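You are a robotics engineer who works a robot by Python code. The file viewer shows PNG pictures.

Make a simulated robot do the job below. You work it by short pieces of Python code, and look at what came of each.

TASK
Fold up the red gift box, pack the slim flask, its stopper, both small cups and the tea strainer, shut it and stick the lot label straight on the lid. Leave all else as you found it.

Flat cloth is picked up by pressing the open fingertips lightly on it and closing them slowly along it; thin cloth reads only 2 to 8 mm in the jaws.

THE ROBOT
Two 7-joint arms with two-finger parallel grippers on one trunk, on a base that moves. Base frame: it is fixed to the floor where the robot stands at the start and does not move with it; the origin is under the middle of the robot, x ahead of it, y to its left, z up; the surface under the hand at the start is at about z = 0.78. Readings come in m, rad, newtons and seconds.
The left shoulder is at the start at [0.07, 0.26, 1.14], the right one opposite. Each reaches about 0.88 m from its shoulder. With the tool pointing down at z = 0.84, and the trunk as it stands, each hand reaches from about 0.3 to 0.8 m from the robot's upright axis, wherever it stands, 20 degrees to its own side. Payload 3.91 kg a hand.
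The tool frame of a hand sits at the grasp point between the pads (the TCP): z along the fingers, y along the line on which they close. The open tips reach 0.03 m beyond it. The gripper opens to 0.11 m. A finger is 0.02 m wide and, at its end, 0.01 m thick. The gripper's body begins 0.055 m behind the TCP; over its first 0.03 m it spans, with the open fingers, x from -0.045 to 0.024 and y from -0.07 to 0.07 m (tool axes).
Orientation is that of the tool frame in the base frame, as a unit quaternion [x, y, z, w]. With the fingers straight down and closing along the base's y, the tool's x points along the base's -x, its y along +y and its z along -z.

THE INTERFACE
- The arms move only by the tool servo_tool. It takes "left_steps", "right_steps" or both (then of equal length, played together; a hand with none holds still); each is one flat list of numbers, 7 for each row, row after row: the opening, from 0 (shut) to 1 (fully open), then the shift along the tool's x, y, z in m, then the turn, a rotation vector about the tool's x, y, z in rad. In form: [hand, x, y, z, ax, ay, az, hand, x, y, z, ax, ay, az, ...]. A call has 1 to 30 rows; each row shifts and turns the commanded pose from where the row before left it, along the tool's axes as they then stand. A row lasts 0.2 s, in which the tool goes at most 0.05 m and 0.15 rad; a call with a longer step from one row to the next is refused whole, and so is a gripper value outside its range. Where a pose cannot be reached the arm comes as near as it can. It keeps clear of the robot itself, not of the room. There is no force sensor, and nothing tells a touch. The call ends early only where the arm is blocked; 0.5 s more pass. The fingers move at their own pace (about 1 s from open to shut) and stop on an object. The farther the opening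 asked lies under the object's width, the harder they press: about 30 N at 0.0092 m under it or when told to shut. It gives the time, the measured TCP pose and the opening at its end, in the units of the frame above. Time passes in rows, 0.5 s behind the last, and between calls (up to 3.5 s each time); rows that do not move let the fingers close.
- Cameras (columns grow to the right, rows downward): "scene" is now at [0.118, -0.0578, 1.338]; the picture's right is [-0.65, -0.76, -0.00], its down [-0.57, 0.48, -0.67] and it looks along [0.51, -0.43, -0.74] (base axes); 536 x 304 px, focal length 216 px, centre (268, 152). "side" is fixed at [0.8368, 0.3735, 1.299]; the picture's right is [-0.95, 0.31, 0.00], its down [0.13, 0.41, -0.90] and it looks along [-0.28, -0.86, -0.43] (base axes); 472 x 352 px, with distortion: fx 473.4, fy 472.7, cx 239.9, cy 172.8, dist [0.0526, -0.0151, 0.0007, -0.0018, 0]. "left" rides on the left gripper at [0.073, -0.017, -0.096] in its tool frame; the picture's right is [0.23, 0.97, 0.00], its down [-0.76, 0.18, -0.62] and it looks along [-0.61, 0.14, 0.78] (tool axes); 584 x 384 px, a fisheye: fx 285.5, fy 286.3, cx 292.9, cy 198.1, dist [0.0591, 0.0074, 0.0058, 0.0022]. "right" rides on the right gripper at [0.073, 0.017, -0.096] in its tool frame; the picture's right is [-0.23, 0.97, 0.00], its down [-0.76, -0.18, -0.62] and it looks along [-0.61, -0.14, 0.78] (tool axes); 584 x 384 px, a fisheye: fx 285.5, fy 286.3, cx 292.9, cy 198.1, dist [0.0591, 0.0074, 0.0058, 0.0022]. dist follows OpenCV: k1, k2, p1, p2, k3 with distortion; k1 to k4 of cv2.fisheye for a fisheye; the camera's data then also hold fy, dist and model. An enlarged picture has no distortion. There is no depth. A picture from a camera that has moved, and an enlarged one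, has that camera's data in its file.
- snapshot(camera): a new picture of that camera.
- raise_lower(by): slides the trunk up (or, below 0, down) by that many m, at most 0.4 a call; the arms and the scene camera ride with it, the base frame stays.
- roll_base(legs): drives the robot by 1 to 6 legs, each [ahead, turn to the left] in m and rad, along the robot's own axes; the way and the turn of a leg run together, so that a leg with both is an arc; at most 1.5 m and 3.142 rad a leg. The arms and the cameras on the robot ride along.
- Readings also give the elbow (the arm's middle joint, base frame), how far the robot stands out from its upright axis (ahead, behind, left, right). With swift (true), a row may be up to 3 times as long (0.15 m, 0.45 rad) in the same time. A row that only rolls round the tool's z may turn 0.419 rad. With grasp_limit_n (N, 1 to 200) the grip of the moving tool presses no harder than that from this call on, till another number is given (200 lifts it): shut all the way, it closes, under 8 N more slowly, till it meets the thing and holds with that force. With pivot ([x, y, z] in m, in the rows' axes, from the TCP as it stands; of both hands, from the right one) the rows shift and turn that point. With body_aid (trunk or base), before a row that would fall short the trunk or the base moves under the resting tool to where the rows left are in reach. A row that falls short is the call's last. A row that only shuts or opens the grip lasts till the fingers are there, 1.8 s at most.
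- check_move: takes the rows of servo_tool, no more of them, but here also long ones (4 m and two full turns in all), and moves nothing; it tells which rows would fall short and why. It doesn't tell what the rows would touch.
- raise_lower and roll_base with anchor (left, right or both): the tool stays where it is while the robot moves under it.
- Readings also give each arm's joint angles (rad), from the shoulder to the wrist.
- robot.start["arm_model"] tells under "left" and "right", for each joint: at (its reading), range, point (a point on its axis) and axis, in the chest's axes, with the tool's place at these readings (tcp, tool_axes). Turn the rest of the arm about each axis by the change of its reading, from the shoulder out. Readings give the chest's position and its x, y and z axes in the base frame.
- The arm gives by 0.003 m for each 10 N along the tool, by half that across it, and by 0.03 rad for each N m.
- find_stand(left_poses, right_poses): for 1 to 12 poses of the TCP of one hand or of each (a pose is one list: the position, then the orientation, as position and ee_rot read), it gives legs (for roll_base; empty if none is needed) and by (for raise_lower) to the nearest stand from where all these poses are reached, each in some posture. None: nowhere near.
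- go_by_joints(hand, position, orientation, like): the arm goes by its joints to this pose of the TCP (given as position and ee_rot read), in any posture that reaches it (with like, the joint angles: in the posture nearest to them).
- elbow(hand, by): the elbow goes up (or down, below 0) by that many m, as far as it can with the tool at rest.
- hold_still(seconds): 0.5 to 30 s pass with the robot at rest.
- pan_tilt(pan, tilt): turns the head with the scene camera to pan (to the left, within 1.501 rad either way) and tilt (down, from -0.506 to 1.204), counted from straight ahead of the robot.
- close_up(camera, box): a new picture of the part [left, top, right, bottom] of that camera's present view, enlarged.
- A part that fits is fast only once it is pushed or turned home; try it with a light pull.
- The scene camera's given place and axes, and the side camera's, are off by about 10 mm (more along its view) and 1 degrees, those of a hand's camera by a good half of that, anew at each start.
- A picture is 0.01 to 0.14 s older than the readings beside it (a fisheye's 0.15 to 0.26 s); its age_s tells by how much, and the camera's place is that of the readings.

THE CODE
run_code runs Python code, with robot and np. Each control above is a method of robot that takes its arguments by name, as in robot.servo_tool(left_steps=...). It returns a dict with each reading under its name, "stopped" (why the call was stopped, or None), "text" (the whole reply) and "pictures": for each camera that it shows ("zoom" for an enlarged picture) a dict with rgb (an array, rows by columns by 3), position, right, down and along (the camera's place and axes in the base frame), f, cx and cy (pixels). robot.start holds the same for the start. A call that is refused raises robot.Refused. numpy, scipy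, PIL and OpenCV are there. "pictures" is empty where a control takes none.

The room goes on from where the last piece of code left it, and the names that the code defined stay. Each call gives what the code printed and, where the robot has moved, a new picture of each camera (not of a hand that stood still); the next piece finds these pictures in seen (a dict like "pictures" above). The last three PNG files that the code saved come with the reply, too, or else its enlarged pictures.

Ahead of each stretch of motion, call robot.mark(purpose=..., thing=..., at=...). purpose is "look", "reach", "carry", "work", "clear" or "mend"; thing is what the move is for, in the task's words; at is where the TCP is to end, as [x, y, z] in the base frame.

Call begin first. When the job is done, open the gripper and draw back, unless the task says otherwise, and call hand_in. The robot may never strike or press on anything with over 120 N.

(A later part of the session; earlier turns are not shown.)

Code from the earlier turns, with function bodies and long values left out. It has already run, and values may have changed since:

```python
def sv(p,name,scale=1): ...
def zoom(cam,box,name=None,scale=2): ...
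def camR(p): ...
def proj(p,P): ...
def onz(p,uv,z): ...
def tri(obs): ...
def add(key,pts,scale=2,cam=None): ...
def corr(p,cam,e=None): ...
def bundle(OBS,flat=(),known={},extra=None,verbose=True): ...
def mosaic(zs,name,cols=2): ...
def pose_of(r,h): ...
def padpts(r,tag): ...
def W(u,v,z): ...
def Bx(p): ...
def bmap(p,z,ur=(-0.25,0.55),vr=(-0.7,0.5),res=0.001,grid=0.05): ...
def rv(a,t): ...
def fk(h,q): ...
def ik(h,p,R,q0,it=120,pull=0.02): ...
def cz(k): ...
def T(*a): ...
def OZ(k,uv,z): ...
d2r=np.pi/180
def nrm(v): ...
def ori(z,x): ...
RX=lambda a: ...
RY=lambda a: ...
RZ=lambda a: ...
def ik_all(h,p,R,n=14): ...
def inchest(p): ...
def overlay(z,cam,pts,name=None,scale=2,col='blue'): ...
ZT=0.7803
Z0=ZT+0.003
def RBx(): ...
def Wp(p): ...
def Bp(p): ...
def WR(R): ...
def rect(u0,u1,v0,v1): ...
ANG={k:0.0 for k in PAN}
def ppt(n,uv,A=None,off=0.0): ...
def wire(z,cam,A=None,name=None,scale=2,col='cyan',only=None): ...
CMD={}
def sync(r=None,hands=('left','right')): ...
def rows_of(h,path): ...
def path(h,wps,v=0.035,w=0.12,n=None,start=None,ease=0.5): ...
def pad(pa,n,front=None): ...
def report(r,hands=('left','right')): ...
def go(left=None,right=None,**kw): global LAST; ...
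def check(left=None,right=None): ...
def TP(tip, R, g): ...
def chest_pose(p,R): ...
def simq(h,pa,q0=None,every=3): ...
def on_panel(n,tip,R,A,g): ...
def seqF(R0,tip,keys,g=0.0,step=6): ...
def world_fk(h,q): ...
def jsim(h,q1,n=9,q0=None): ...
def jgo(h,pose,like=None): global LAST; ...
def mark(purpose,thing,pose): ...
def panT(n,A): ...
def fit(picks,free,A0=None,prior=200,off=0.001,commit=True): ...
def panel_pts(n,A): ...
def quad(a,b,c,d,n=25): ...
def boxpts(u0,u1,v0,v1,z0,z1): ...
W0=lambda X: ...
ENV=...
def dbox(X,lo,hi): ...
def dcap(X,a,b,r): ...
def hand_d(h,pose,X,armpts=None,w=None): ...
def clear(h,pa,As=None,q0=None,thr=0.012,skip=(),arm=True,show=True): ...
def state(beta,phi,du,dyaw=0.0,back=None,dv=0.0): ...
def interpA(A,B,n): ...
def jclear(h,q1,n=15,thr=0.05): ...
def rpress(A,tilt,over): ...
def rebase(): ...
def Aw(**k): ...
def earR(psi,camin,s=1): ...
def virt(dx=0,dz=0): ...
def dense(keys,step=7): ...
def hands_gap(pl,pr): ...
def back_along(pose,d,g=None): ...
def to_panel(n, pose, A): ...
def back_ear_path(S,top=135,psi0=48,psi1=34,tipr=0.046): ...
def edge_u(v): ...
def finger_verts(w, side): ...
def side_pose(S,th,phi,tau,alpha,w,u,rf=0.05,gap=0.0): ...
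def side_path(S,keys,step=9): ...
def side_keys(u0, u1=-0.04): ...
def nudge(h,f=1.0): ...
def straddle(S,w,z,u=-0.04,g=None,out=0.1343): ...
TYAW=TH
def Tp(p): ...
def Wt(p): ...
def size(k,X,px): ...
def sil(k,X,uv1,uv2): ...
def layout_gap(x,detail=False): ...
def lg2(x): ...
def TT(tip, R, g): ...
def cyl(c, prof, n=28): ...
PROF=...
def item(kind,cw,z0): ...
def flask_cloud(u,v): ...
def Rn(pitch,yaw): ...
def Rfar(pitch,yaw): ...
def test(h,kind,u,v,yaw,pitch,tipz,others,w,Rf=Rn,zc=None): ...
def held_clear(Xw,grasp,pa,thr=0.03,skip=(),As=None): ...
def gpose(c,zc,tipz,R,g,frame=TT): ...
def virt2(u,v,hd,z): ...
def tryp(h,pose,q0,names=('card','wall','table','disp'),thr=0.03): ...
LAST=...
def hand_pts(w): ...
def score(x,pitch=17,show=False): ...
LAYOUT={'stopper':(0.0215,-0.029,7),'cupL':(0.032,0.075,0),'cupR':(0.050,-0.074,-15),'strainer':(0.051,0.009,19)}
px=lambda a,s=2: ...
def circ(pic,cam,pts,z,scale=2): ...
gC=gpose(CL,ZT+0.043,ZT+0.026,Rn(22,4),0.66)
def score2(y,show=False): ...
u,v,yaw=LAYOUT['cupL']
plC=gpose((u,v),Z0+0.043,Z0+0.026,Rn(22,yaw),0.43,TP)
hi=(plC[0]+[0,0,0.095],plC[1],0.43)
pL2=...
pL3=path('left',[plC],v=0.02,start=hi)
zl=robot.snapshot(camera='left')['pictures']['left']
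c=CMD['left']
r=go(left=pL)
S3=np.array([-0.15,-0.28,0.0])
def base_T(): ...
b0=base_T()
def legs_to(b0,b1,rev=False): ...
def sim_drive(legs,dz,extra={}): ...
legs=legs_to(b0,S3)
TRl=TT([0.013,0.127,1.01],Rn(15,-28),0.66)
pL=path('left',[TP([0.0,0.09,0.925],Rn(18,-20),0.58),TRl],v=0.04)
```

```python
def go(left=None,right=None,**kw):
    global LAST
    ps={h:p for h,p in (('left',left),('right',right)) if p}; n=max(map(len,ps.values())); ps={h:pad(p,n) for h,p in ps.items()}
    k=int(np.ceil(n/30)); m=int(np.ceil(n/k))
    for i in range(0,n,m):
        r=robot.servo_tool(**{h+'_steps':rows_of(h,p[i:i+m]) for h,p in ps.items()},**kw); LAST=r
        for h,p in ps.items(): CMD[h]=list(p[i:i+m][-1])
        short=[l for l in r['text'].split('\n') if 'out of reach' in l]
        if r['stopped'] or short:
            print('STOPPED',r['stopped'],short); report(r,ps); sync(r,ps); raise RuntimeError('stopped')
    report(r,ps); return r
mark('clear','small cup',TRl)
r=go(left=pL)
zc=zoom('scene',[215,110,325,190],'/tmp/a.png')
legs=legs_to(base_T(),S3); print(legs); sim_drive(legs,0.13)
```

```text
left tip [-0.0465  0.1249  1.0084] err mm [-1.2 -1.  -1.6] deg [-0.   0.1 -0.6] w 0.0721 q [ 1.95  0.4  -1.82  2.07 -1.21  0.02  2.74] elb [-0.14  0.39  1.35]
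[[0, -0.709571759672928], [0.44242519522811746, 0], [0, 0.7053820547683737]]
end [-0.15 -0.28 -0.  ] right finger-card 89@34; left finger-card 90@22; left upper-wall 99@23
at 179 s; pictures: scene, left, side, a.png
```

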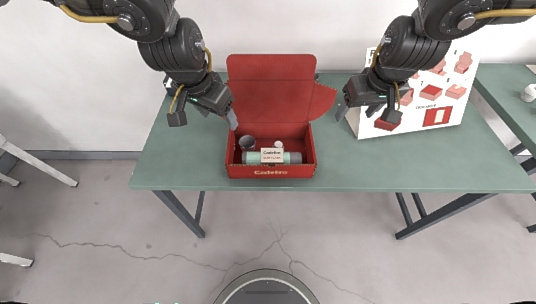

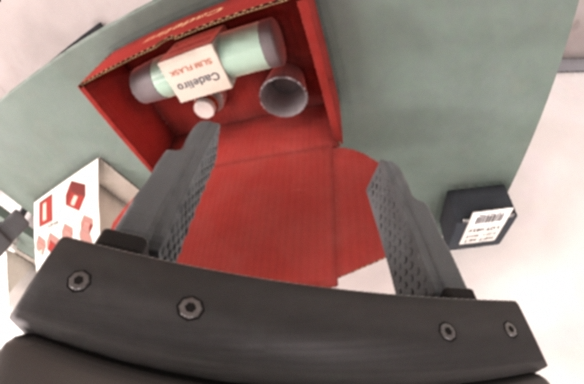

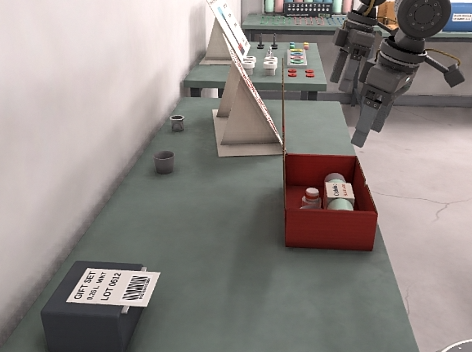

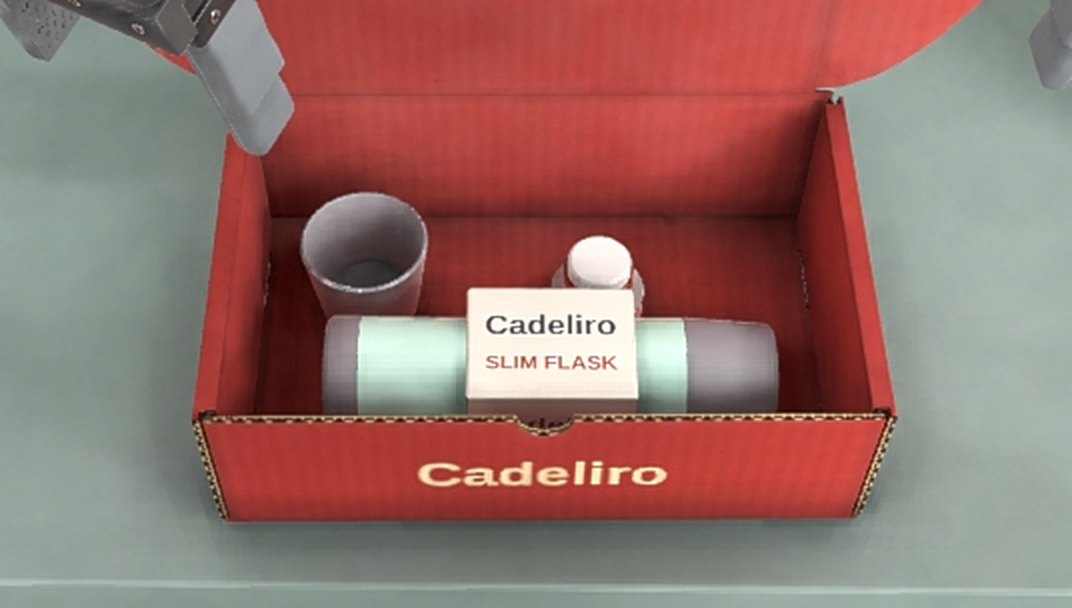

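```python
cl=circ(zc,'scene',[[301,245],[428,243],[364,292],[366,192],[320,278],[410,278],[320,208],[412,208]],Z0+0.0452); clb=Bp(Wt([cl[0],cl[1],0])); print('cupL in box',clb.round(4))
ENV['cupL']=item('cup',Wt([cl[0],cl[1],0]),Z0)
S1=base_T()
robot.mark(purpose='reach',thing='small cup and tea strainer',at=[float(x) for x in Wt([0.34,-0.16,1.17]).round(3)])
r=robot.raise_lower(by=0.13); LAST=r; sync(); print(r['stopped'],r['chest position'],[Tp(r[h+'_position']).round(3) for h in ('left','right')])
if not r['stopped'] and min(r['left_position'][2],r['right_position'][2])>1.15:
    r=robot.roll_base(legs=legs); LAST=r; sync(); print(r['stopped'],base_T(),r['chest position'],[Tp(r[h+'_position']).round(3) for h in ('left','right')]); print(r['text'][-500:])
```

```text
circle [0.0888 0.0783 0.0278] [ 0.2 -0.2 -0.2  0.1 -0.5  0.8  0.3 -0.4]
cupL in box [0.0297 0.076  0.    ]
None [-0.1078, -0.2065, 1.351] [array([0.006, 0.13 , 1.168]), array([ 0.024, -0.203,  1.167])]
None [-0.154  -0.2857 -1.4215] [0.0834, -0.6075, 1.3518] [array([ 0.342, -0.182,  1.168]), array([ 0.349, -0.516,  1.168])]
_position: [0.4619, -1.0125, 1.1679]
right_ee_rot: [0.126, 0.983, -0.015, 0.13]
right_width: 0.0685
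right_joint angles: [1.991, 0.585, -1.909, 2.093, -1.244, 0.0, 2.889]
right_elbow: [0.2433, -1.1675, 1.4775]
trunk travel left (down, up): [-0.861, 0.079]
robot x, y, heading: [0.087, -0.6053, -0.423]
stands out: [0.541, 0.284, 0.446, 0.519]
chest position: [0.0834, -0.6075, 1.3518]
chest axes: [[0.9108, -0.4127, 0.0], [0.4127, 0.9108, 0.0009], [-0.0004, -0.0008, 1.0]]
head pan, tilt: [0.0, 0.949]
at 188 s; pictures: scene, right, left, side
```

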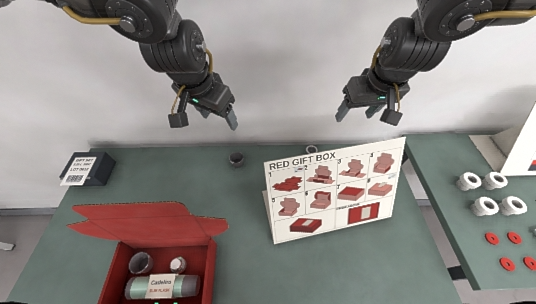

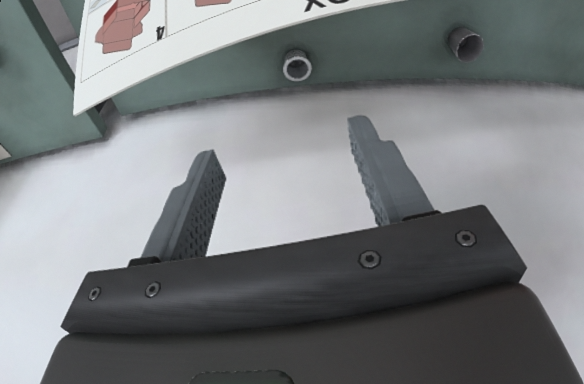

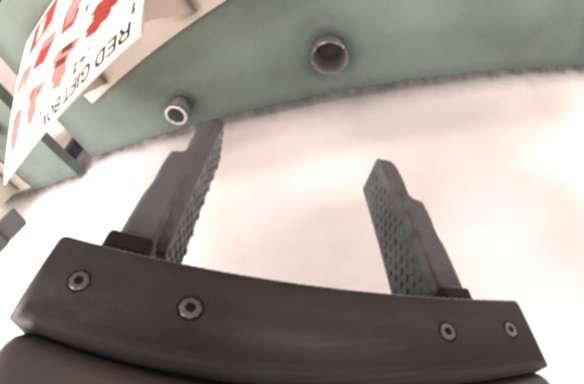

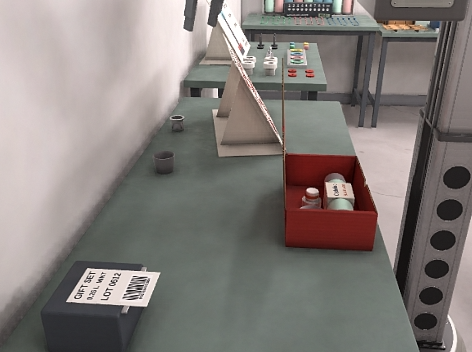

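```python
zA=zoom('left',[305,30,355,80]); zB=zoom('left',[152,86,202,136]); zC=zoom('right',[272,41,322,91]); zD=zoom('right',[440,18,490,68])
mosaic([zA,zB,zC,zD],'/tmp/a.png')
zc=zoom('scene',[60,130,420,304]); im=wire(zc,'scene',only=['lid','tuck','wL','wR','outL','outR','back']); 
from PIL import ImageDraw
d=ImageDraw.Draw(im); q=corr(zc,'scene')
for n in ('card',):
    for x in (proj(q,ENV[n][::3])+0.5)*2-0.5: d.point(tuple(x),fill='blue')
im.save('/tmp/b.png')
zE=zoom('side',[140,100,210,180],'/tmp/c.png',2)
print(zA['rgb'].shape)
```

```text
tile 584 584
(584, 584, 3)
at 188 s; pictures: a.png, b.png, c.png
```

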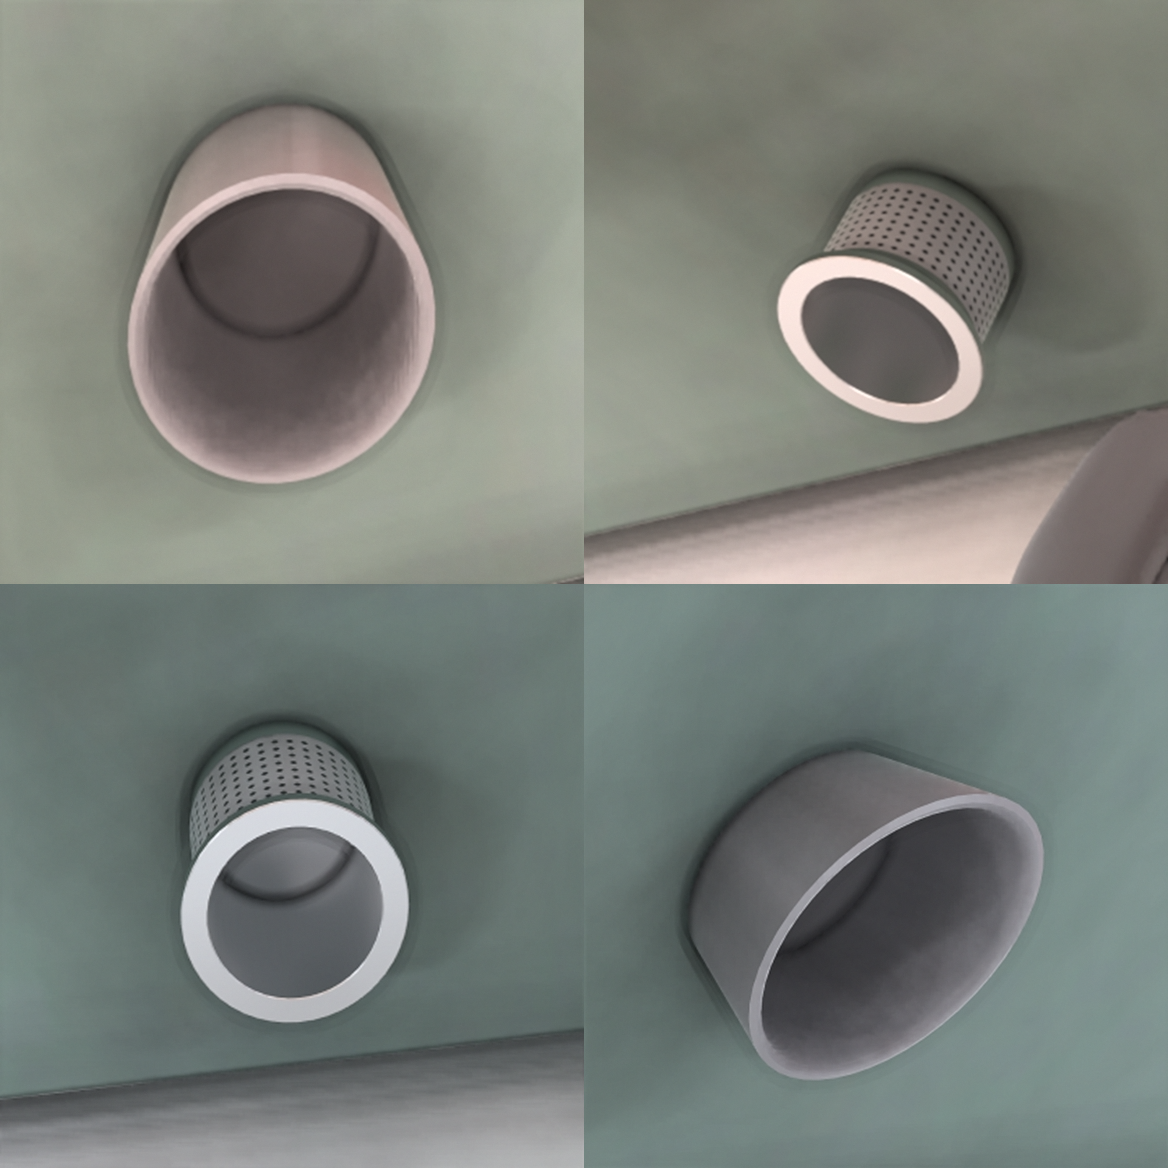

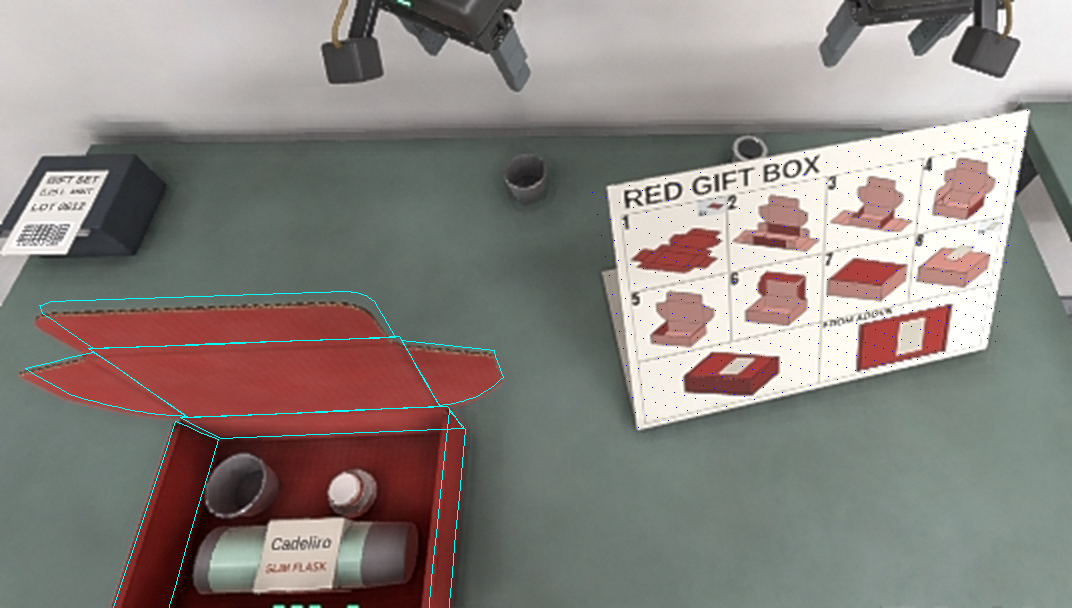

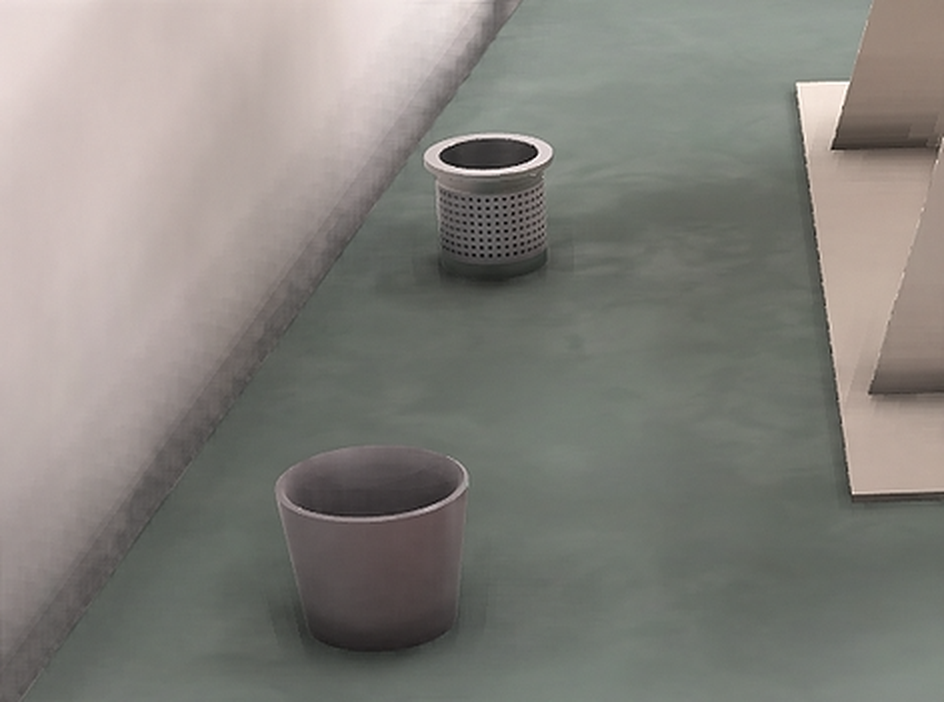

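```python
X,res=tri([(corr(zA,'left'),[[281,328]]),(corr(zD,'right'),[[313,352]]),(corr(zE,'side'),px([[372,483]]))]); CR3=Tp(X); print(CR3.round(4),res.round(4))
X,res=tri([(corr(zB,'left'),[[296,339]]),(corr(zC,'right'),[[294,327]]),(corr(zE,'side'),px([[488,153]]))]); SR3=Tp(X); print(SR3.round(4),res.round(4))
print('own cams',Tp(onz(corr(zA,'left'),[[281,328]],0.8255)[0]).round(4),Tp(onz(corr(zC,'right'),[[294,327]],SR3[2])[0]).round(4))
print('back edge',np.array([Tp(x) for x in onz(corr(zC,'right'),[[0,514],[583,449]],ZT)]).round(4)); print('wall env',np.array([Tp(x) for x in ENV['wall']])[:,0].mean())
circ(zC,'right',[[181,330],[408,320],[290,437],[300,215]],SR3[2],1)
zr=seen['right']; print('card top',np.array([Tp(x) for x in onz(corr(zr,'right'),[[75,114],[200,63],[300,25]],1.046)]).round(3))
CR=CR3[:2]; SR=SR3[:2]
ENV['cupR']=item('cup',Wt([*CR,0]),ZT); ENV['strainer']=item('strainer',Wt([*SR,0]),ZT)
for pitch,yaw in ((17,8),(14,5),(12,0),(10,0)):
    gT=gpose(SR,ZT+0.038,ZT+0.024,Rn(pitch,yaw),0.60)
    pR=path('right',[TT([0.44,-0.495,1.12],Rn(pitch,yaw),0.6),TT([0.468,-0.488,1.0],Rn(pitch,yaw),0.6),back_along(gT,0.05),gT],v=0.04)
    print(pitch,yaw); clear('right',pR,thr=0.04)
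gC=gpose(CR,ZT+0.043,ZT+0.026,Rn(17,-20),0.66)
pL=path('left',[TT([0.40,-0.175,1.03],Rn(16,-24),0.66),back_along(gC,0.06),gC],v=0.04); clear('left',pL,thr=0.05);
```

```text
[ 0.4543 -0.1844  0.8226] [0.0014 0.0009 0.0008]
[ 0.4866 -0.4885  0.8188] [0.002  0.0011 0.0012]
own cams [ 0.4517 -0.1835  0.8255] [ 0.4874 -0.4894  0.8188]
back edge [[ 0.5445 -0.5591  0.7803]
 [ 0.5456 -0.4222  0.7803]]
wall env 0.5347631855656383
circle [ 0.4881 -0.4893  0.023 ] [ 0.  0. -0. -0.]
card top [[ 0.365 -0.703  1.046]
 [ 0.347 -0.573  1.046]
 [ 0.329 -0.496  1.046]]
17 8
right 13 rows; ik err 0.0 finger-strainer 10@11; cam-card 11@7; finger-table 21@12; body-wall 21@12; finger-wall 30@12; wrist-card 31@10; fore-card 32@12
   qmin [ 1.23  0.25 -1.97  0.97 -1.23 -0.25  2.16] qmax [ 1.97  0.55 -1.92  1.98 -0.75  0.    2.82]
14 5
right 13 rows; ik err 0.0 finger-strainer 10@11; body-wall 19@12; cam-card 21@7; finger-table 22@12; finger-wall 32@12
   qmin [ 1.24  0.2  -1.98  0.89 -1.23 -0.18  2.21] qmax [ 1.97  0.54 -1.92  1.97 -0.81  0.05  2.83]
12 0
right 13 rows; ik err 0.0 finger-strainer 10@11; body-wall 19@12; finger-table 23@12; cam-card 27@8; wrist-wall 35@12; finger-wall 36@12; fore-wall 39@12
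   qmin [ 1.24  0.16 -1.99  0.82 -1.24 -0.14  2.28] qmax [ 1.97  0.54 -1.92  1.97 -0.85  0.09  2.85]
10 0
right 13 rows; ik err 0.0 finger-strainer 10@11; body-wall 17@12; finger-table 23@12; wrist-wall 28@12; cam-card 31@8; fore-wall 32@12; finger-wall 36@12
   qmin [ 1.24  0.13 -2.    0.75 -1.24 -0.08  2.27] qmax [ 1.97  0.54 -1.92  1.96 -0.88  0.13  2.84]
left 11 rows; ik err 0.0 finger-cupR 9@9; finger-table 23@10; body-wall 47@10
   qmin [ 1.23  0.21 -1.97  1.14 -1.19 -0.33  2.15] qmax [ 1.91  0.4  -1.86  2.03 -0.77 -0.03  2.72]
at 188 s; pictures: none, as the robot has not moved
```

```python
SR=np.array([0.4872,-0.4889]); CR=np.array([0.4535,-0.184]); HS=0.0385
PROF['strainer']=[(0.0198,0),(0.0198,0.0355),(0.023,0.0355),(0.023,HS)]
ENV['cupR']=item('cup',Wt([*CR,0]),ZT); ENV['strainer']=item('strainer',Wt([*SR,0]),ZT)
gT=gpose(SR,ZT+0.037,ZT+0.022,Rn(15,2),0.60); preT=TT([0.484,-0.4885,0.85],Rn(15,2),0.6)
wR_=[TT([0.44,-0.497,1.115],Rn(13,5),0.6),TT([0.48,-0.488,1.02],Rn(12,2),0.6),TT([0.484,-0.488,0.92],Rn(13,2),0.6),preT]
pR=path('right',wR_,v=0.036); clear('right',pR+path('right',[gT],start=preT),thr=0.04)
gC=gpose(CR,ZT+0.043,ZT+0.026,Rn(17,-20),0.66); preC=back_along(gC,0.05)
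pL=path('left',[TT([0.40,-0.175,1.0],Rn(16,-24),0.66),preC],v=0.036,n=len(pR)); clear('left',pL,thr=0.05)
print(len(pL),len(pR)); hands_gap(pL,pR); check(left=pL,right=pR);
```

```text
right 16 rows; ik err 0.0 finger-strainer 10@14; finger-table 20@15; body-wall 21@15; finger-wall 33@15; cam-card 34@9; fore-card 37@15
   qmin [ 1.22  0.21 -1.98  0.89 -1.23 -0.21  2.23] qmax [ 1.97  0.55 -1.92  1.99 -0.82  0.06  2.83]
left 13 rows; ik err 0.0 finger-cupR 29@12
   qmin [ 1.32  0.29 -1.94  1.35 -1.19 -0.35  2.26] qmax [ 1.92  0.4  -1.85  2.05 -0.87 -0.02  2.73]
13 13
gap between hands 189 mm
every row is in reach
at 188 s; pictures: scene, side
```

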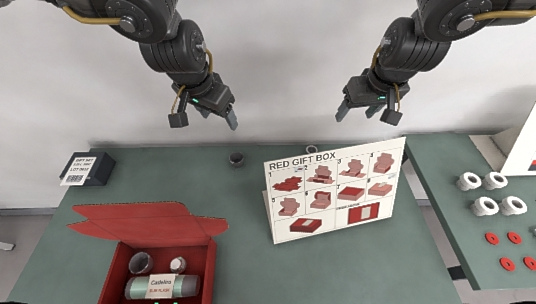

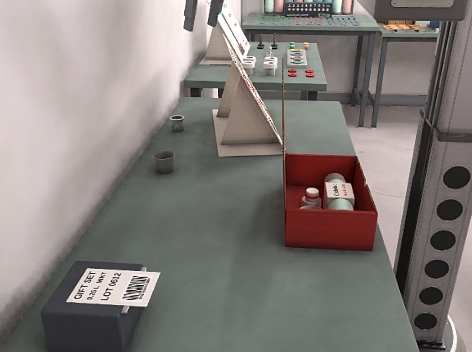

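```python
mark('reach','small cup and tea strainer',preT)
r=go(left=pL,right=pR)
print(r['chest position'])
zl=robot.snapshot(camera='left')['pictures']['left']; zr=robot.snapshot(camera='right')['pictures']['right']
mosaic([zl,zr],'/tmp/a.png'); zoom('side',[120,0,330,190],'/tmp/b.png');
clear('right',[CMD['right']]+path('right',[gT]),thr=0.05);
```

```text
left tip [ 0.3837 -0.1885  0.8534] err mm [ 2.1 -0.  -0.7] deg [ 0.2 -0.3  0. ] w 0.0721 q [ 1.37  0.26 -2.05  1.36 -0.8  -0.3   2.34] elb [0.22 0.02 1.26]
right tip [ 0.4152 -0.4978  0.8496] err mm [-0.8 -0.8 -0.4] deg [-0.3 -0.1  0.2] w 0.0667 q [ 1.37  0.26 -2.06  1.14 -0.83 -0.17  2.43] elb [ 0.2  -0.64  1.26]
[0.0851, -0.6066, 1.3515]
tile 584 384
right 4 rows; ik err 0.0 finger-strainer 10@2; finger-table 20@3; body-wall 21@3; finger-wall 33@3; fore-card 38@3; wrist-wall 42@3; wrist-card 46@0; fore-wall 49@3
   qmin [ 1.24  0.2  -2.03  0.91 -0.84 -0.17  2.28] qmax [ 1.36  0.26 -1.99  1.13 -0.79 -0.15  2.41]
at 192 s; pictures: scene, right, left, side, a.png, b.png
```

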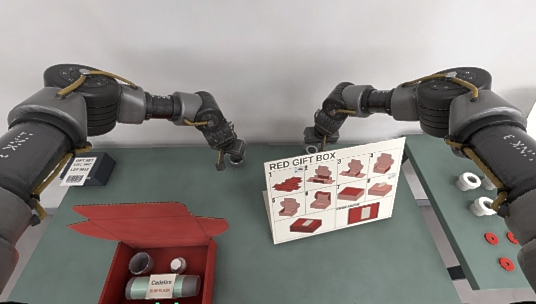

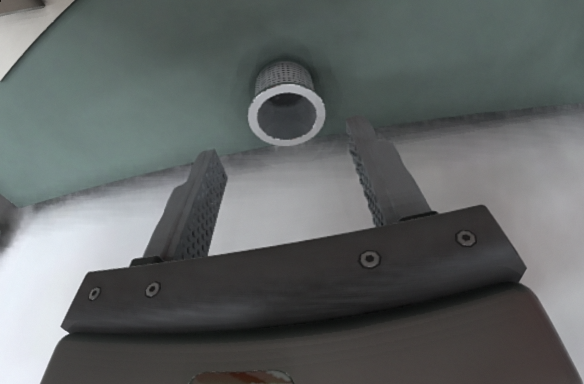

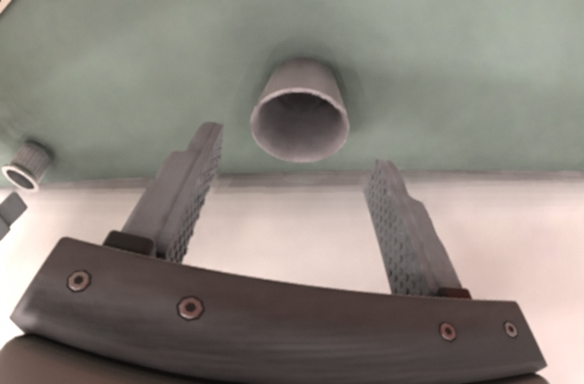

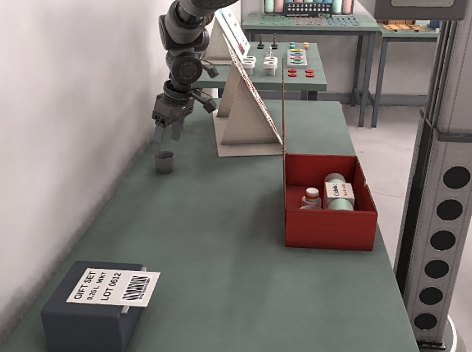

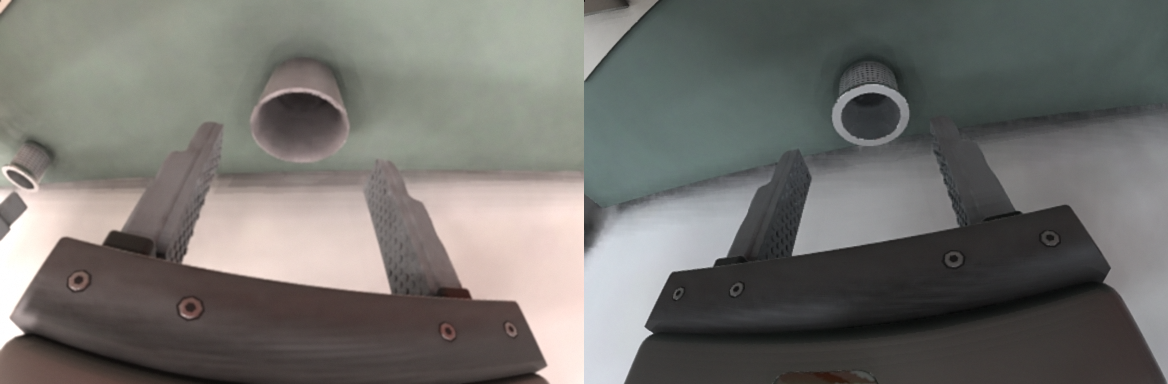

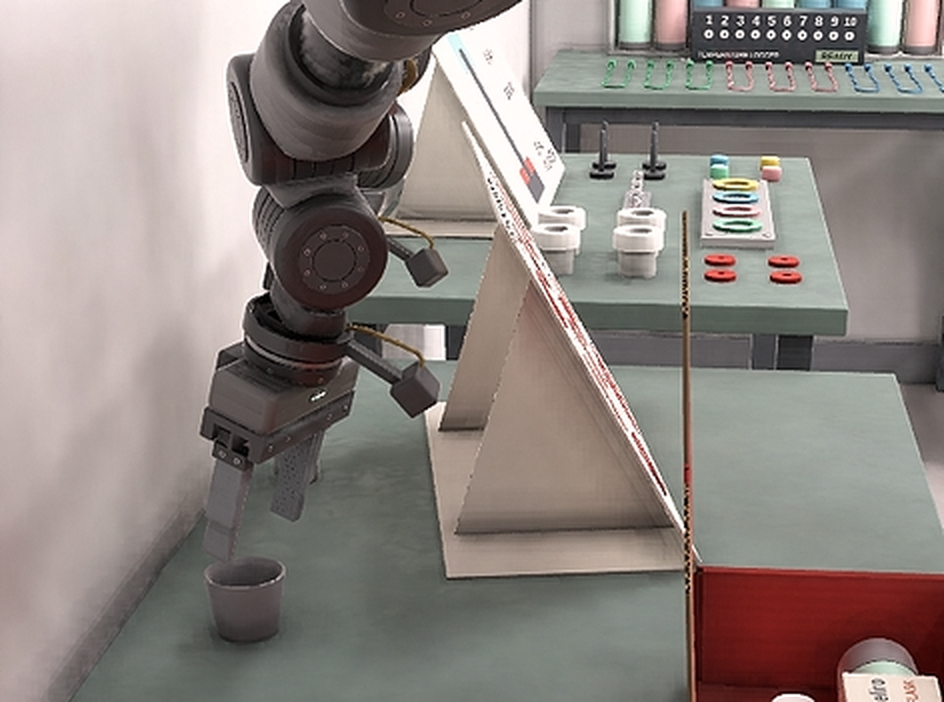

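```python
a=circ(zl,'left',[[250,122],[349,126],[301,162],[299,88],[265,98],[335,100],[265,149],[336,151]],0.8245,1)
b=circ(zr,'right',[[248,117],[326,113],[287,146],[286,84],[259,93],[314,92],[260,138],[315,136]],0.8188,1)
assert np.linalg.norm(a[:2]-CR)<0.004 and np.linalg.norm(b[:2]-SR)<0.004
CR=(a[:2]*2+CR)/3; SR=(b[:2]*2+SR)/3
ENV['cupR']=item('cup',Wt([*CR,0]),ZT); ENV['strainer']=item('strainer',Wt([*SR,0]),ZT)
gT=gpose(SR,ZT+0.037,ZT+0.022,Rn(15,2),0.58); gC=gpose(CR,ZT+0.043,ZT+0.026,Rn(17,-20),0.64)
pL=path('left',[gC],n=4); pL+=[(gC[0],gC[1],0.43)]*4
pR=path('right',[gT],n=4); pR+=[(gT[0],gT[1],0.355)]*4
mark('reach','small cup and tea strainer',gT)
r=go(left=pL,right=pR)
zl=robot.snapshot(camera='left')['pictures']['left']; zr=robot.snapshot(camera='right')['pictures']['right']
gCm=pose_of(r,'left'); gTm=pose_of(r,'right')
```

```text
circle [ 0.4542 -0.1837  0.0275] [ 0.5  0.1  0.1 -0.2 -0.2  0.2 -0.3 -0.2]
circle [ 0.4878 -0.4869  0.0235] [-0.1 -0.   0.  -0.2  0.5 -0.2 -0.3  0.2]
left tip [ 0.3958 -0.1938  0.8057] err mm [ 0.2 -0.3 -0.6] deg [ 0.4 -0.1 -0.1] w 0.0544 q [ 1.29  0.19 -2.09  1.16 -0.71 -0.24  2.25] elb [ 0.22 -0.    1.23]
right tip [ 0.4232 -0.4972  0.8025] err mm [-0.3 -1.1  0.2] deg [-0.1  0.3  0.1] w 0.0444 q [ 1.27  0.19 -2.08  0.93 -0.76 -0.11  2.34] elb [ 0.19 -0.61  1.22]
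at 194 s; pictures: scene, right, left, side
```

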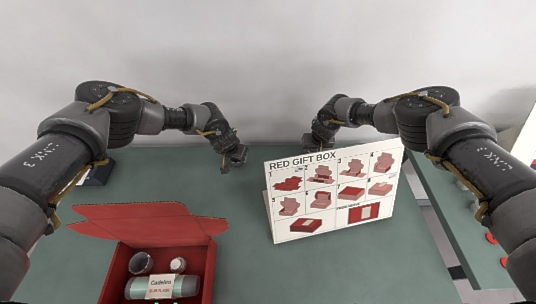

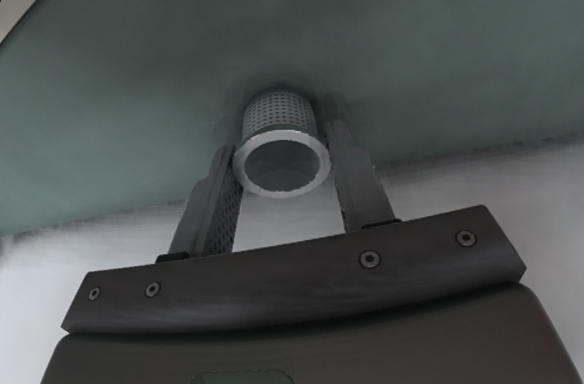

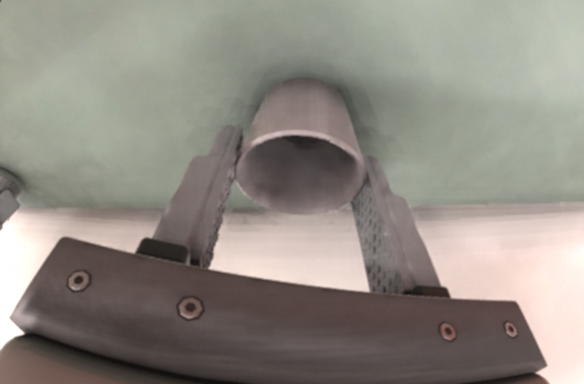

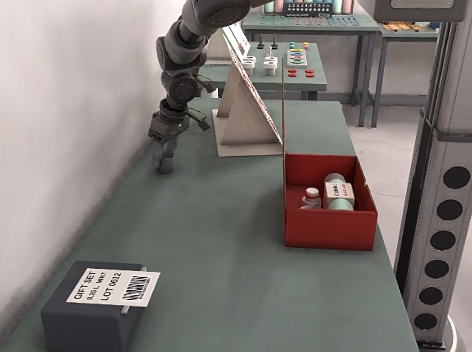

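```python
def Rh(yaw,pitch=0,s=1): # horizontal hand pointing along +u turned by yaw, nose down by pitch, camera to the left (s=1) or right
    return RZ(yaw)@ori([np.cos(pitch*d2r),0,-np.sin(pitch*d2r)],[0,s,0])
REAL=LAST
try:
  for (u,v,hd,z) in [(-0.487,0.007,0,1.22),(-0.487,0.007,0,1.10),(-0.44,0.007,0,1.15),(-0.53,0.007,0,1.10)]:
    LAST=virt2(u,v,hd,z); print('--',u,v,hd,z)
    for yaw in (0,-20,-35):
        q0=np.array([1.0,0.5,-1.3,1.5,-1.0,-0.8,0.5])
        q,s=tryp('left',TT([0.348,0.375,0.856],Rh(yaw),0.2),q0,names=('table',),thr=0.0); print('  pick',yaw,s)
        q,s=tryp('left',TP([-0.039,0.005,0.885],Rh(yaw,10),0.0),q,names=('table',),thr=0.0); print('  put ',yaw,s)
finally: LAST=REAL
```

```text
-- -0.487 0.007 0 1.22
  pick 0 q [ 0.89  0.39 -1.45  0.53  0.63 -0.05 -0.17] e 0.000 0.000 elb [-0.14  0.38  0.99] 
  put  0 q [ 0.02 -0.16 -1.    1.83  1.11 -0.31 -1.97] e 0.000 0.000 elb [-0.4   0.18  0.85] 
  pick -20 q [ 0.96  0.3  -0.8   0.11 -0.    0.77 -0.79] e 0.004 0.003 elb [-0.11  0.36  1.03] 
  put  -20 q [ 0.45 -0.31  0.7   0.03 -1.22  0.6  -3.  ] e 0.157 0.426 elb [-0.24  0.17  0.9 ] 
  pick -35 q [ 1.02  0.34 -1.07  0.03 -0.01  1.04 -0.61] e 0.040 0.017 elb [-0.1   0.37  1.04] 
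  put  -35 q [ 0.48 -0.21  1.01  0.03 -1.32 -0.05 -3.  ] e 0.152 0.437 elb [-0.23  0.22  0.89] fore-table -4
-- -0.487 0.007 0 1.1
  pick 0 q [ 1.03  0.66 -1.43  1.12  0.49 -0.36 -0.31] e 0.000 0.000 elb [-0.15  0.48  0.94] 
  put  0 q [ 0.08 -0.36 -0.98  2.1   1.26 -0.45 -2.46] e 0.000 0.000 elb [-0.38  0.11  0.76] 
  pick -20 q [ 1.    0.69 -1.27  0.94  0.26  0.2  -0.3 ] e 0.000 0.000 elb [-0.15  0.49  0.94] 
  put  -20 q [ 0.19 -0.05 -0.97  2.27  1.02 -0.85 -2.19] e 0.000 0.000 elb [-0.33  0.22  0.73] 
  pick -35 q [ 1.08  0.58 -1.21  0.55  0.08  0.73 -0.36] e 0.000 0.000 elb [-0.12  0.45  0.95] 
  put  -35 q [ 0.54  0.41 -1.23  2.29  0.6  -0.96 -1.29] e 0.000 0.000 elb [-0.23  0.39  0.8 ] 
-- -0.44 0.007 0 1.15
  pick 0 q [ 0.91  0.7  -1.47  1.21  0.65 -0.38 -0.36] e 0.000 0.000 elb [-0.13  0.49  0.96] 
  put  0 q [-0.09 -0.27 -1.04  2.1   1.17 -0.31 -2.33] e 0.000 0.000 elb [-0.39  0.14  0.79] 
  pick -20 q [ 0.88  0.75 -1.32  1.06  0.41  0.16 -0.31] e 0.000 0.000 elb [-0.14  0.5   0.97] 
  put  -20 q [ 0.03  0.04 -1.06  2.27  0.97 -0.67 -2.09] e 0.000 0.000 elb [-0.35  0.25  0.77] 
  pick -35 q [ 0.93  0.69 -1.24  0.77  0.23  0.64 -0.32] e 0.000 0.000 elb [-0.12  0.48  0.97] 
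  put  -35 q [ 0.34  0.4  -1.28  2.3   0.76 -0.79 -1.53] e 0.000 0.000 elb [-0.25  0.39  0.81] 
-- -0.53 0.007 0 1.1
  pick 0 q [ 1.07  0.53 -1.41  0.83  0.42 -0.22 -0.25] e 0.000 0.000 elb [-0.16  0.43  0.94] 
  put  0 q [ 0.21 -0.32 -0.93  1.99  1.26 -0.53 -2.35] e 0.000 0.000 elb [-0.37  0.12  0.76] 
  pick -20 q [ 1.08  0.5  -1.24  0.55  0.21  0.4  -0.3 ] e 0.000 0.000 elb [-0.15  0.42  0.95] 
  put  -20 q [ 0.38  0.07 -1.05  2.15  1.   -0.91 -1.91] e 0.000 0.000 elb [-0.31  0.27  0.75] 
  pick -35 q [ 1.2   0.35 -1.22  0.05 -0.    0.97 -0.42] e 0.026 0.010 elb [-0.12  0.37  0.98] 
  put  -35 q [ 0.75 -0.09  0.59  0.03 -1.35  0.18 -2.62] e 0.183 0.603 elb [-0.19  0.25  0.84] fore-table -1
at 194 s; pictures: none, as the robot has not moved
```

```python
XcR=ENV.pop('cupR'); XsT=ENV.pop('strainer')
gl,gr=0.43,0.355
pR=path('right',[TT([0.487,-0.488,0.86],Rn(15,2),gr),TT([0.484,-0.488,0.93],Rn(13,2),gr),TT([0.48,-0.488,1.02],Rn(12,2),gr),TT([0.44,-0.495,1.115],Rn(13,6),gr),TT([0.37,-0.495,1.135],Rn(15,12),gr)],v=0.038)
pL=path('left',[(gC[0]+[0,0,0.06],gC[1],gl),TT([0.41,-0.185,1.02],Rn(17,-23),gl),TT([0.36,-0.18,1.135],Rn(17,-26),gl)],v=0.038,n=len(pR))
clear('right',pR,thr=0.04); held_clear(XsT,gT,pR,thr=0.06,skip=('table',)); clear('left',pL,thr=0.04)
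rr=robot.check_move(left_steps=rows_of('left',pL),right_steps=rows_of('right',pR)); print(rr['text'])
assert 'every row' in rr['text']
mark('carry','small cup and tea strainer',pL[-1])
r=go(left=pL,right=pR)
legs=legs_to(base_T(),np.array([-0.487,0.007,0.3]),rev=True); print(legs); sim_drive(legs,0)
```

```text
right 13 rows; ik err 0.0 body-wall 23@0; finger-wall 34@0; cam-card 35@3; finger-table 39@0
   qmin [ 1.3   0.23 -2.03  1.01 -1.34 -0.18  2.35] qmax [ 1.89  0.56 -1.77  2.02 -0.81  0.    2.79]
   held: wall 27@0
left 13 rows; ik err 0.0 
   qmin [ 1.31  0.21 -2.05  1.22 -1.29 -0.3   2.26] qmax [ 1.88  0.42 -1.75  2.06 -0.76 -0.05  2.79]
every row is in reach
left tip [ 0.2991 -0.1864  1.1349] err mm [ 2.2  0.1 -0.1] deg [-0.1  0.1  0.1] w 0.0544 q [ 1.92  0.42 -1.81  2.06 -1.23 -0.04  2.79] elb [0.2  0.08 1.47]
right tip [ 0.3035 -0.5     1.134 ] err mm [ 1.6  1.7 -1. ] deg [-0.  -0.  -0.3] w 0.0444 q [ 1.96  0.54 -1.89  2.03 -1.23 -0.    2.82] elb [ 0.15 -0.73  1.47]
[[0, -0.6962094081521221], [-0.44335521590767607, 0], [0, 0.7262556910035508]]
end [-0.487  0.007  0.3  ] right finger-card 85@1; left finger-card 86@11; left upper-wall 93@11
at 197 s; pictures: scene, right, left, side
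```

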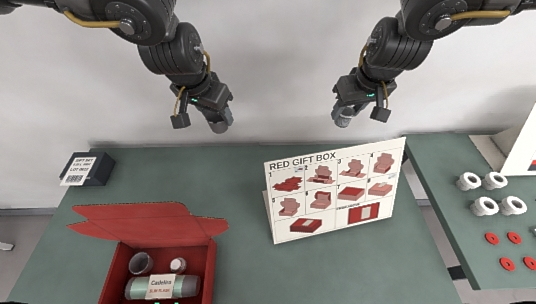

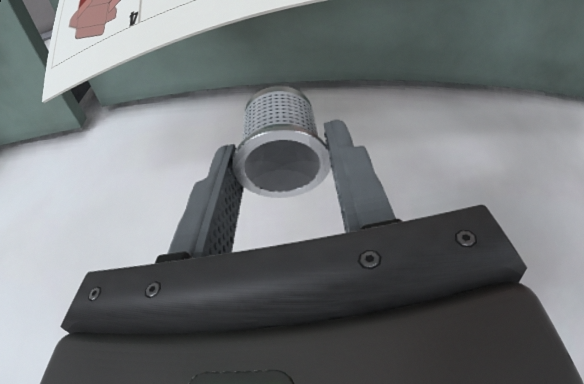

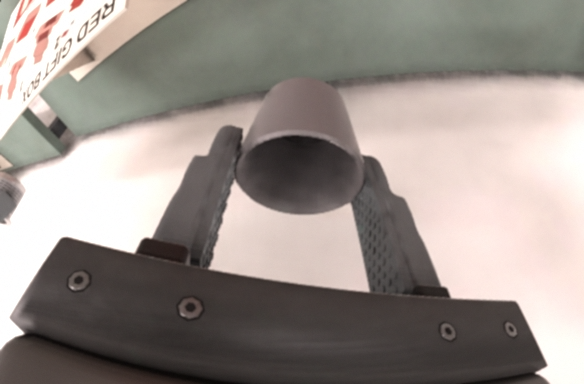

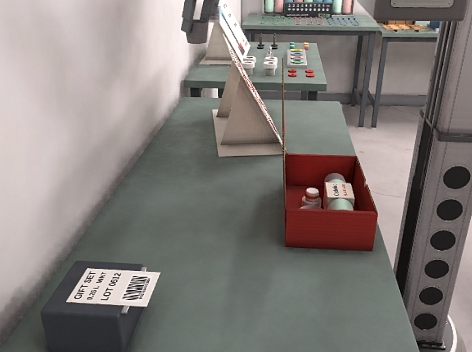

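```python
REAL=LAST
try:
  for z in (1.15,1.22,1.30):
    LAST=virt2(-0.487,0.007,0.3,z); print('--',z)
    for h,k,pit,zc_,tz in (('left','cupR',17,0.043,0.026),('right','strainer',17,0.037,0.022)):
        u,v,yaw=LAYOUT[k]; pl=gpose((u,v),Z0+zc_,Z0+tz,Rn(pit,yaw),0.5,TP)
        for dz in (0.1,0):
            q,s=tryp(h,(pl[0]+[0,0,dz],pl[1],0.5),np.array(REAL[h+'_joint angles']),names=(),thr=0.03); print(h,dz,s)
finally: LAST=REAL
```

```text
-- 1.15
left 0.1 q [ 1.77 -0.19 -1.77  1.15 -1.28  0.02  2.61] e 0.000 0.000 elb [-0.06  0.17  1.22] finger-lid 18; body-lid 20; body-tuck 25
left 0 q [ 1.51 -0.19 -1.69  1.05 -1.27 -0.23  2.47] e 0.000 0.000 elb [-0.06  0.17  1.12] body-lid 10; finger-lid 25
right 0.1 q [ 1.79  0.03 -1.8   1.42 -1.23 -0.01  2.61] e 0.000 0.000 elb [-0.05 -0.23  1.22] finger-lid 15; body-lid 17; body-tuck 23
right 0 q [ 1.54  0.03 -1.74  1.33 -1.22 -0.23  2.49] e 0.000 0.000 elb [-0.04 -0.23  1.13] body-lid 8; finger-lid 23
-- 1.22
left 0.1 q [ 1.59 -0.19 -1.72  1.09 -1.27 -0.15  2.53] e 0.000 0.000 elb [-0.06  0.17  1.22] finger-lid 18; body-lid 20; body-tuck 25
left 0 q [ 1.31 -0.2  -1.57  0.9  -1.22 -0.43  2.26] e 0.000 0.000 elb [-0.07  0.16  1.13] body-lid 10; finger-lid 25
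right 0.1 q [ 1.61  0.03 -1.76  1.36 -1.22 -0.16  2.54] e 0.000 0.000 elb [-0.04 -0.23  1.23] finger-lid 15; body-lid 17; body-tuck 23
right 0 q [ 1.35  0.03 -1.65  1.2  -1.18 -0.38  2.32] e 0.000 0.000 elb [-0.05 -0.23  1.13] body-lid 8; finger-lid 23
-- 1.3
left 0.1 q [ 1.37 -0.2  -1.61  0.95 -1.24 -0.37  2.33] e 0.000 0.000 elb [-0.06  0.16  1.23] finger-lid 18; body-lid 20; body-tuck 25
left 0 q [ 1.12 -0.24 -1.46  0.67 -1.04 -0.56  1.95] e 0.000 0.000 elb [-0.1   0.15  1.15] body-lid 10; finger-lid 25
right 0.1 q [ 1.4   0.03 -1.68  1.24 -1.2  -0.34  2.37] e 0.000 0.000 elb [-0.05 -0.23  1.23] finger-lid 15; body-lid 17; body-tuck 23
right 0 q [ 1.15 -0.   -1.56  1.   -1.06 -0.51  2.05] e 0.000 0.000 elb [-0.07 -0.22  1.15] body-lid 8; finger-lid 23
at 197 s; pictures: none, as the robot has not moved
```

```python
robot.mark(purpose='carry',thing='small cup and tea strainer',at=[float(x) for x in Wt([0.02,0.13,1.06]).round(3)])
r=robot.roll_base(legs=legs); LAST=r; sync(); print(r['stopped'],base_T(),[Tp(r[h+'_position']).round(3) for h in ('left','right')])
if not r['stopped'] and max(Tp(r[h+'_position'])[0] for h in ('left','right'))<0.07:
    r=robot.raise_lower(by=-0.11); LAST=r; sync(); print(r['stopped'],r['chest position'],[Tp(r[h+'_position']).round(3) for h in ('left','right')])
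zc=zoom('scene',[215,110,325,190]); wire(zc,'scene',name='/tmp/a.png',only=['front','back','outL','outR','inL','inR','lid'])
print(CMD['left'][2],CMD['right'][2])
```

```text
None [-0.4792  0.0109  0.1828] [array([0.025, 0.132, 1.164]), array([ 0.044, -0.187,  1.163])]
None [-0.0998, -0.2086, 1.2423] [array([0.025, 0.133, 1.054]), array([ 0.043, -0.186,  1.053])]
0.43 0.355
at 206 s; pictures: scene, right, left, side, a.png
```

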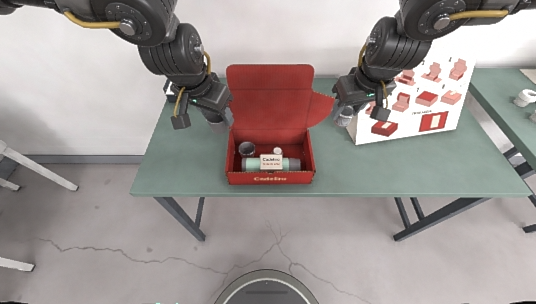

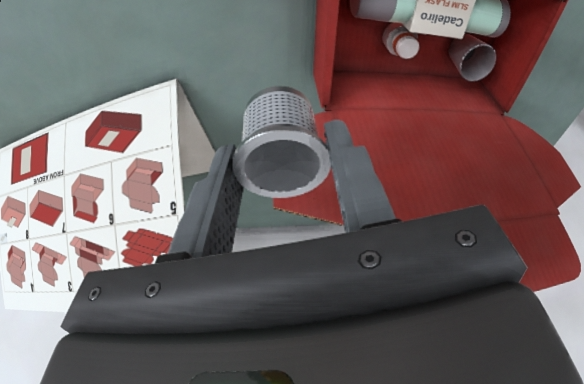

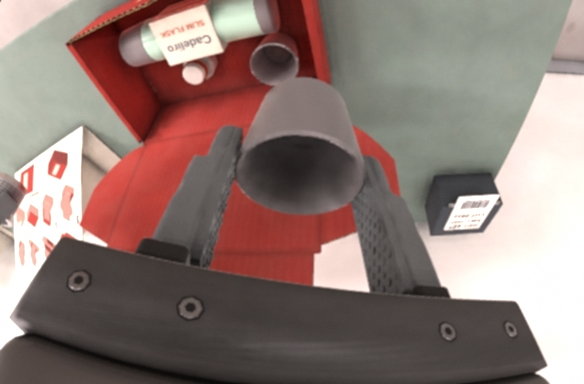

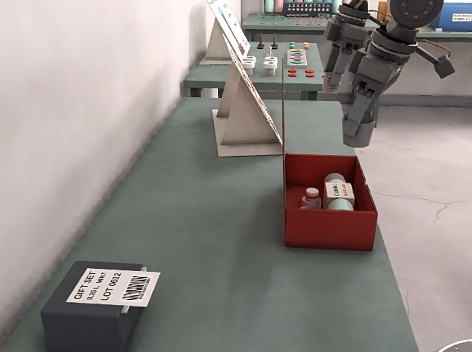

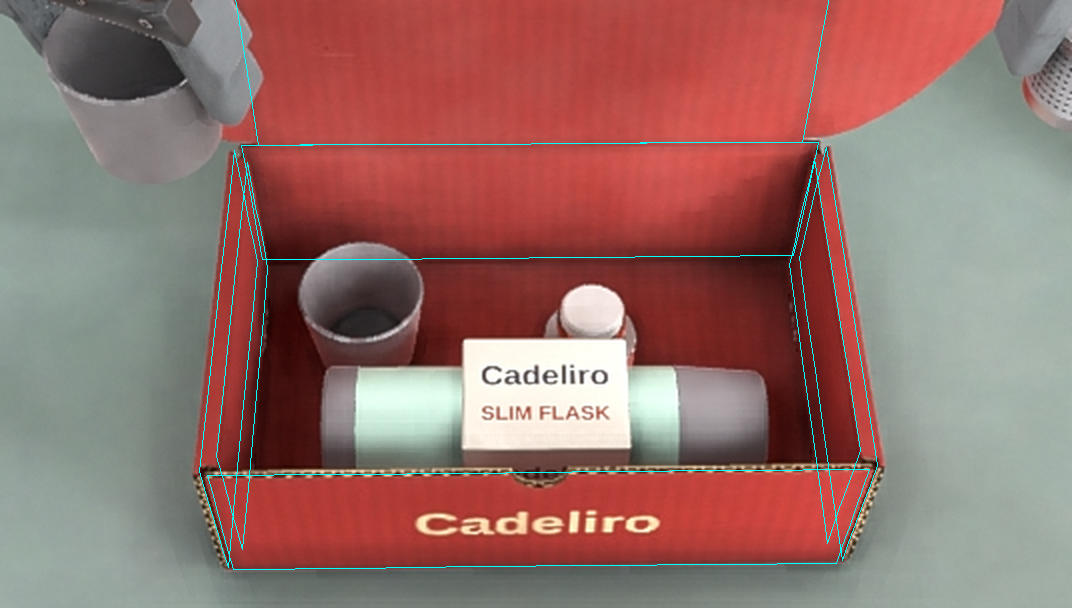

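```python
a=circ(zl,'left',[[236,165],[364,176],[305,213],[298,130]],0.8245,1); b=circ(zr,'right',[[232,168],[331,160],[281,197],[280,129]],0.8188,1); print(CR,SR)
offC=gCm[1].T@(Wt([a[0],a[1],ZT])-gCm[0]); offT=gTm[1].T@(Wt([b[0],b[1],ZT])-gTm[0])   # foot centre in tool frame
def place_pose(k,off,pitch,g,dz=0.0003):
    u,v,yaw=LAYOUT[k]; R=WR(Rn(pitch,yaw)); return (Wp([u,v,Z0+dz])-R@off,R,g)
plC=place_pose('cupR',offC,17,0.43); hi=(plC[0]+[0,0,0.095]+RBx()@np.array([-0.006,0.002,0]),plC[1],0.43)
pL=path('left',[TP([0.0,0.02,0.96],Rn(17,-23),0.43),hi],v=0.036); pL3=path('left',[(plC[0]+[0,0,0.04],plC[1],0.43),plC],v=0.02,start=hi)
pR=path('right',[TP([-0.015,-0.255,0.99],Rn(16,16),0.355),TP([-0.01,-0.27,0.925],Rn(17,20),0.355)],v=0.036)
clear('left',[(a_,b_,0.545) for a_,b_,c in pL+pL3],thr=0.012); held_clear(XcR,gC,pL+pL3,skip=('table','base'),thr=0.02); clear('right',pR,thr=0.03)
hands_gap(pL+pL3,pR)
rr=robot.check_move(left_steps=rows_of('left',pL+pL3),right_steps=rows_of('right',pad(pR,len(pL+pL3)))); print(rr['text'])
```

```text
circle [ 0.4535 -0.1817  0.0267] [-0.1 -0.1  0.   0.1]
circle [ 0.49   -0.4899  0.0237] [ 0.1  0.1 -0.1 -0.1]
[ 0.454  -0.1838] [ 0.4876 -0.4876]
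left 16 rows; ik err 0.0 finger-inR 4@13; finger-topR 4@13; body-lid 8@15; finger-eBR 8@15; finger-back 8@15; finger-outR 10@13; finger-lid 11@11
   qmin [ 1.38 -0.22 -1.87  0.97 -1.22 -0.25  2.45] qmax [ 1.9   0.37 -1.82  2.03 -1.08 -0.07  2.84]
   held: back 9@15; stopper 10@15; lid 10@12
right 6 rows; ik err 0.0 
   qmin [ 1.74  0.59 -1.97  1.99 -1.22 -0.21  2.37] qmax [ 1.95  0.78 -1.91  2.06 -1.06 -0.02  2.75]
gap between hands 91 mm
every row is in reach
at 206 s; pictures: scene, side
```

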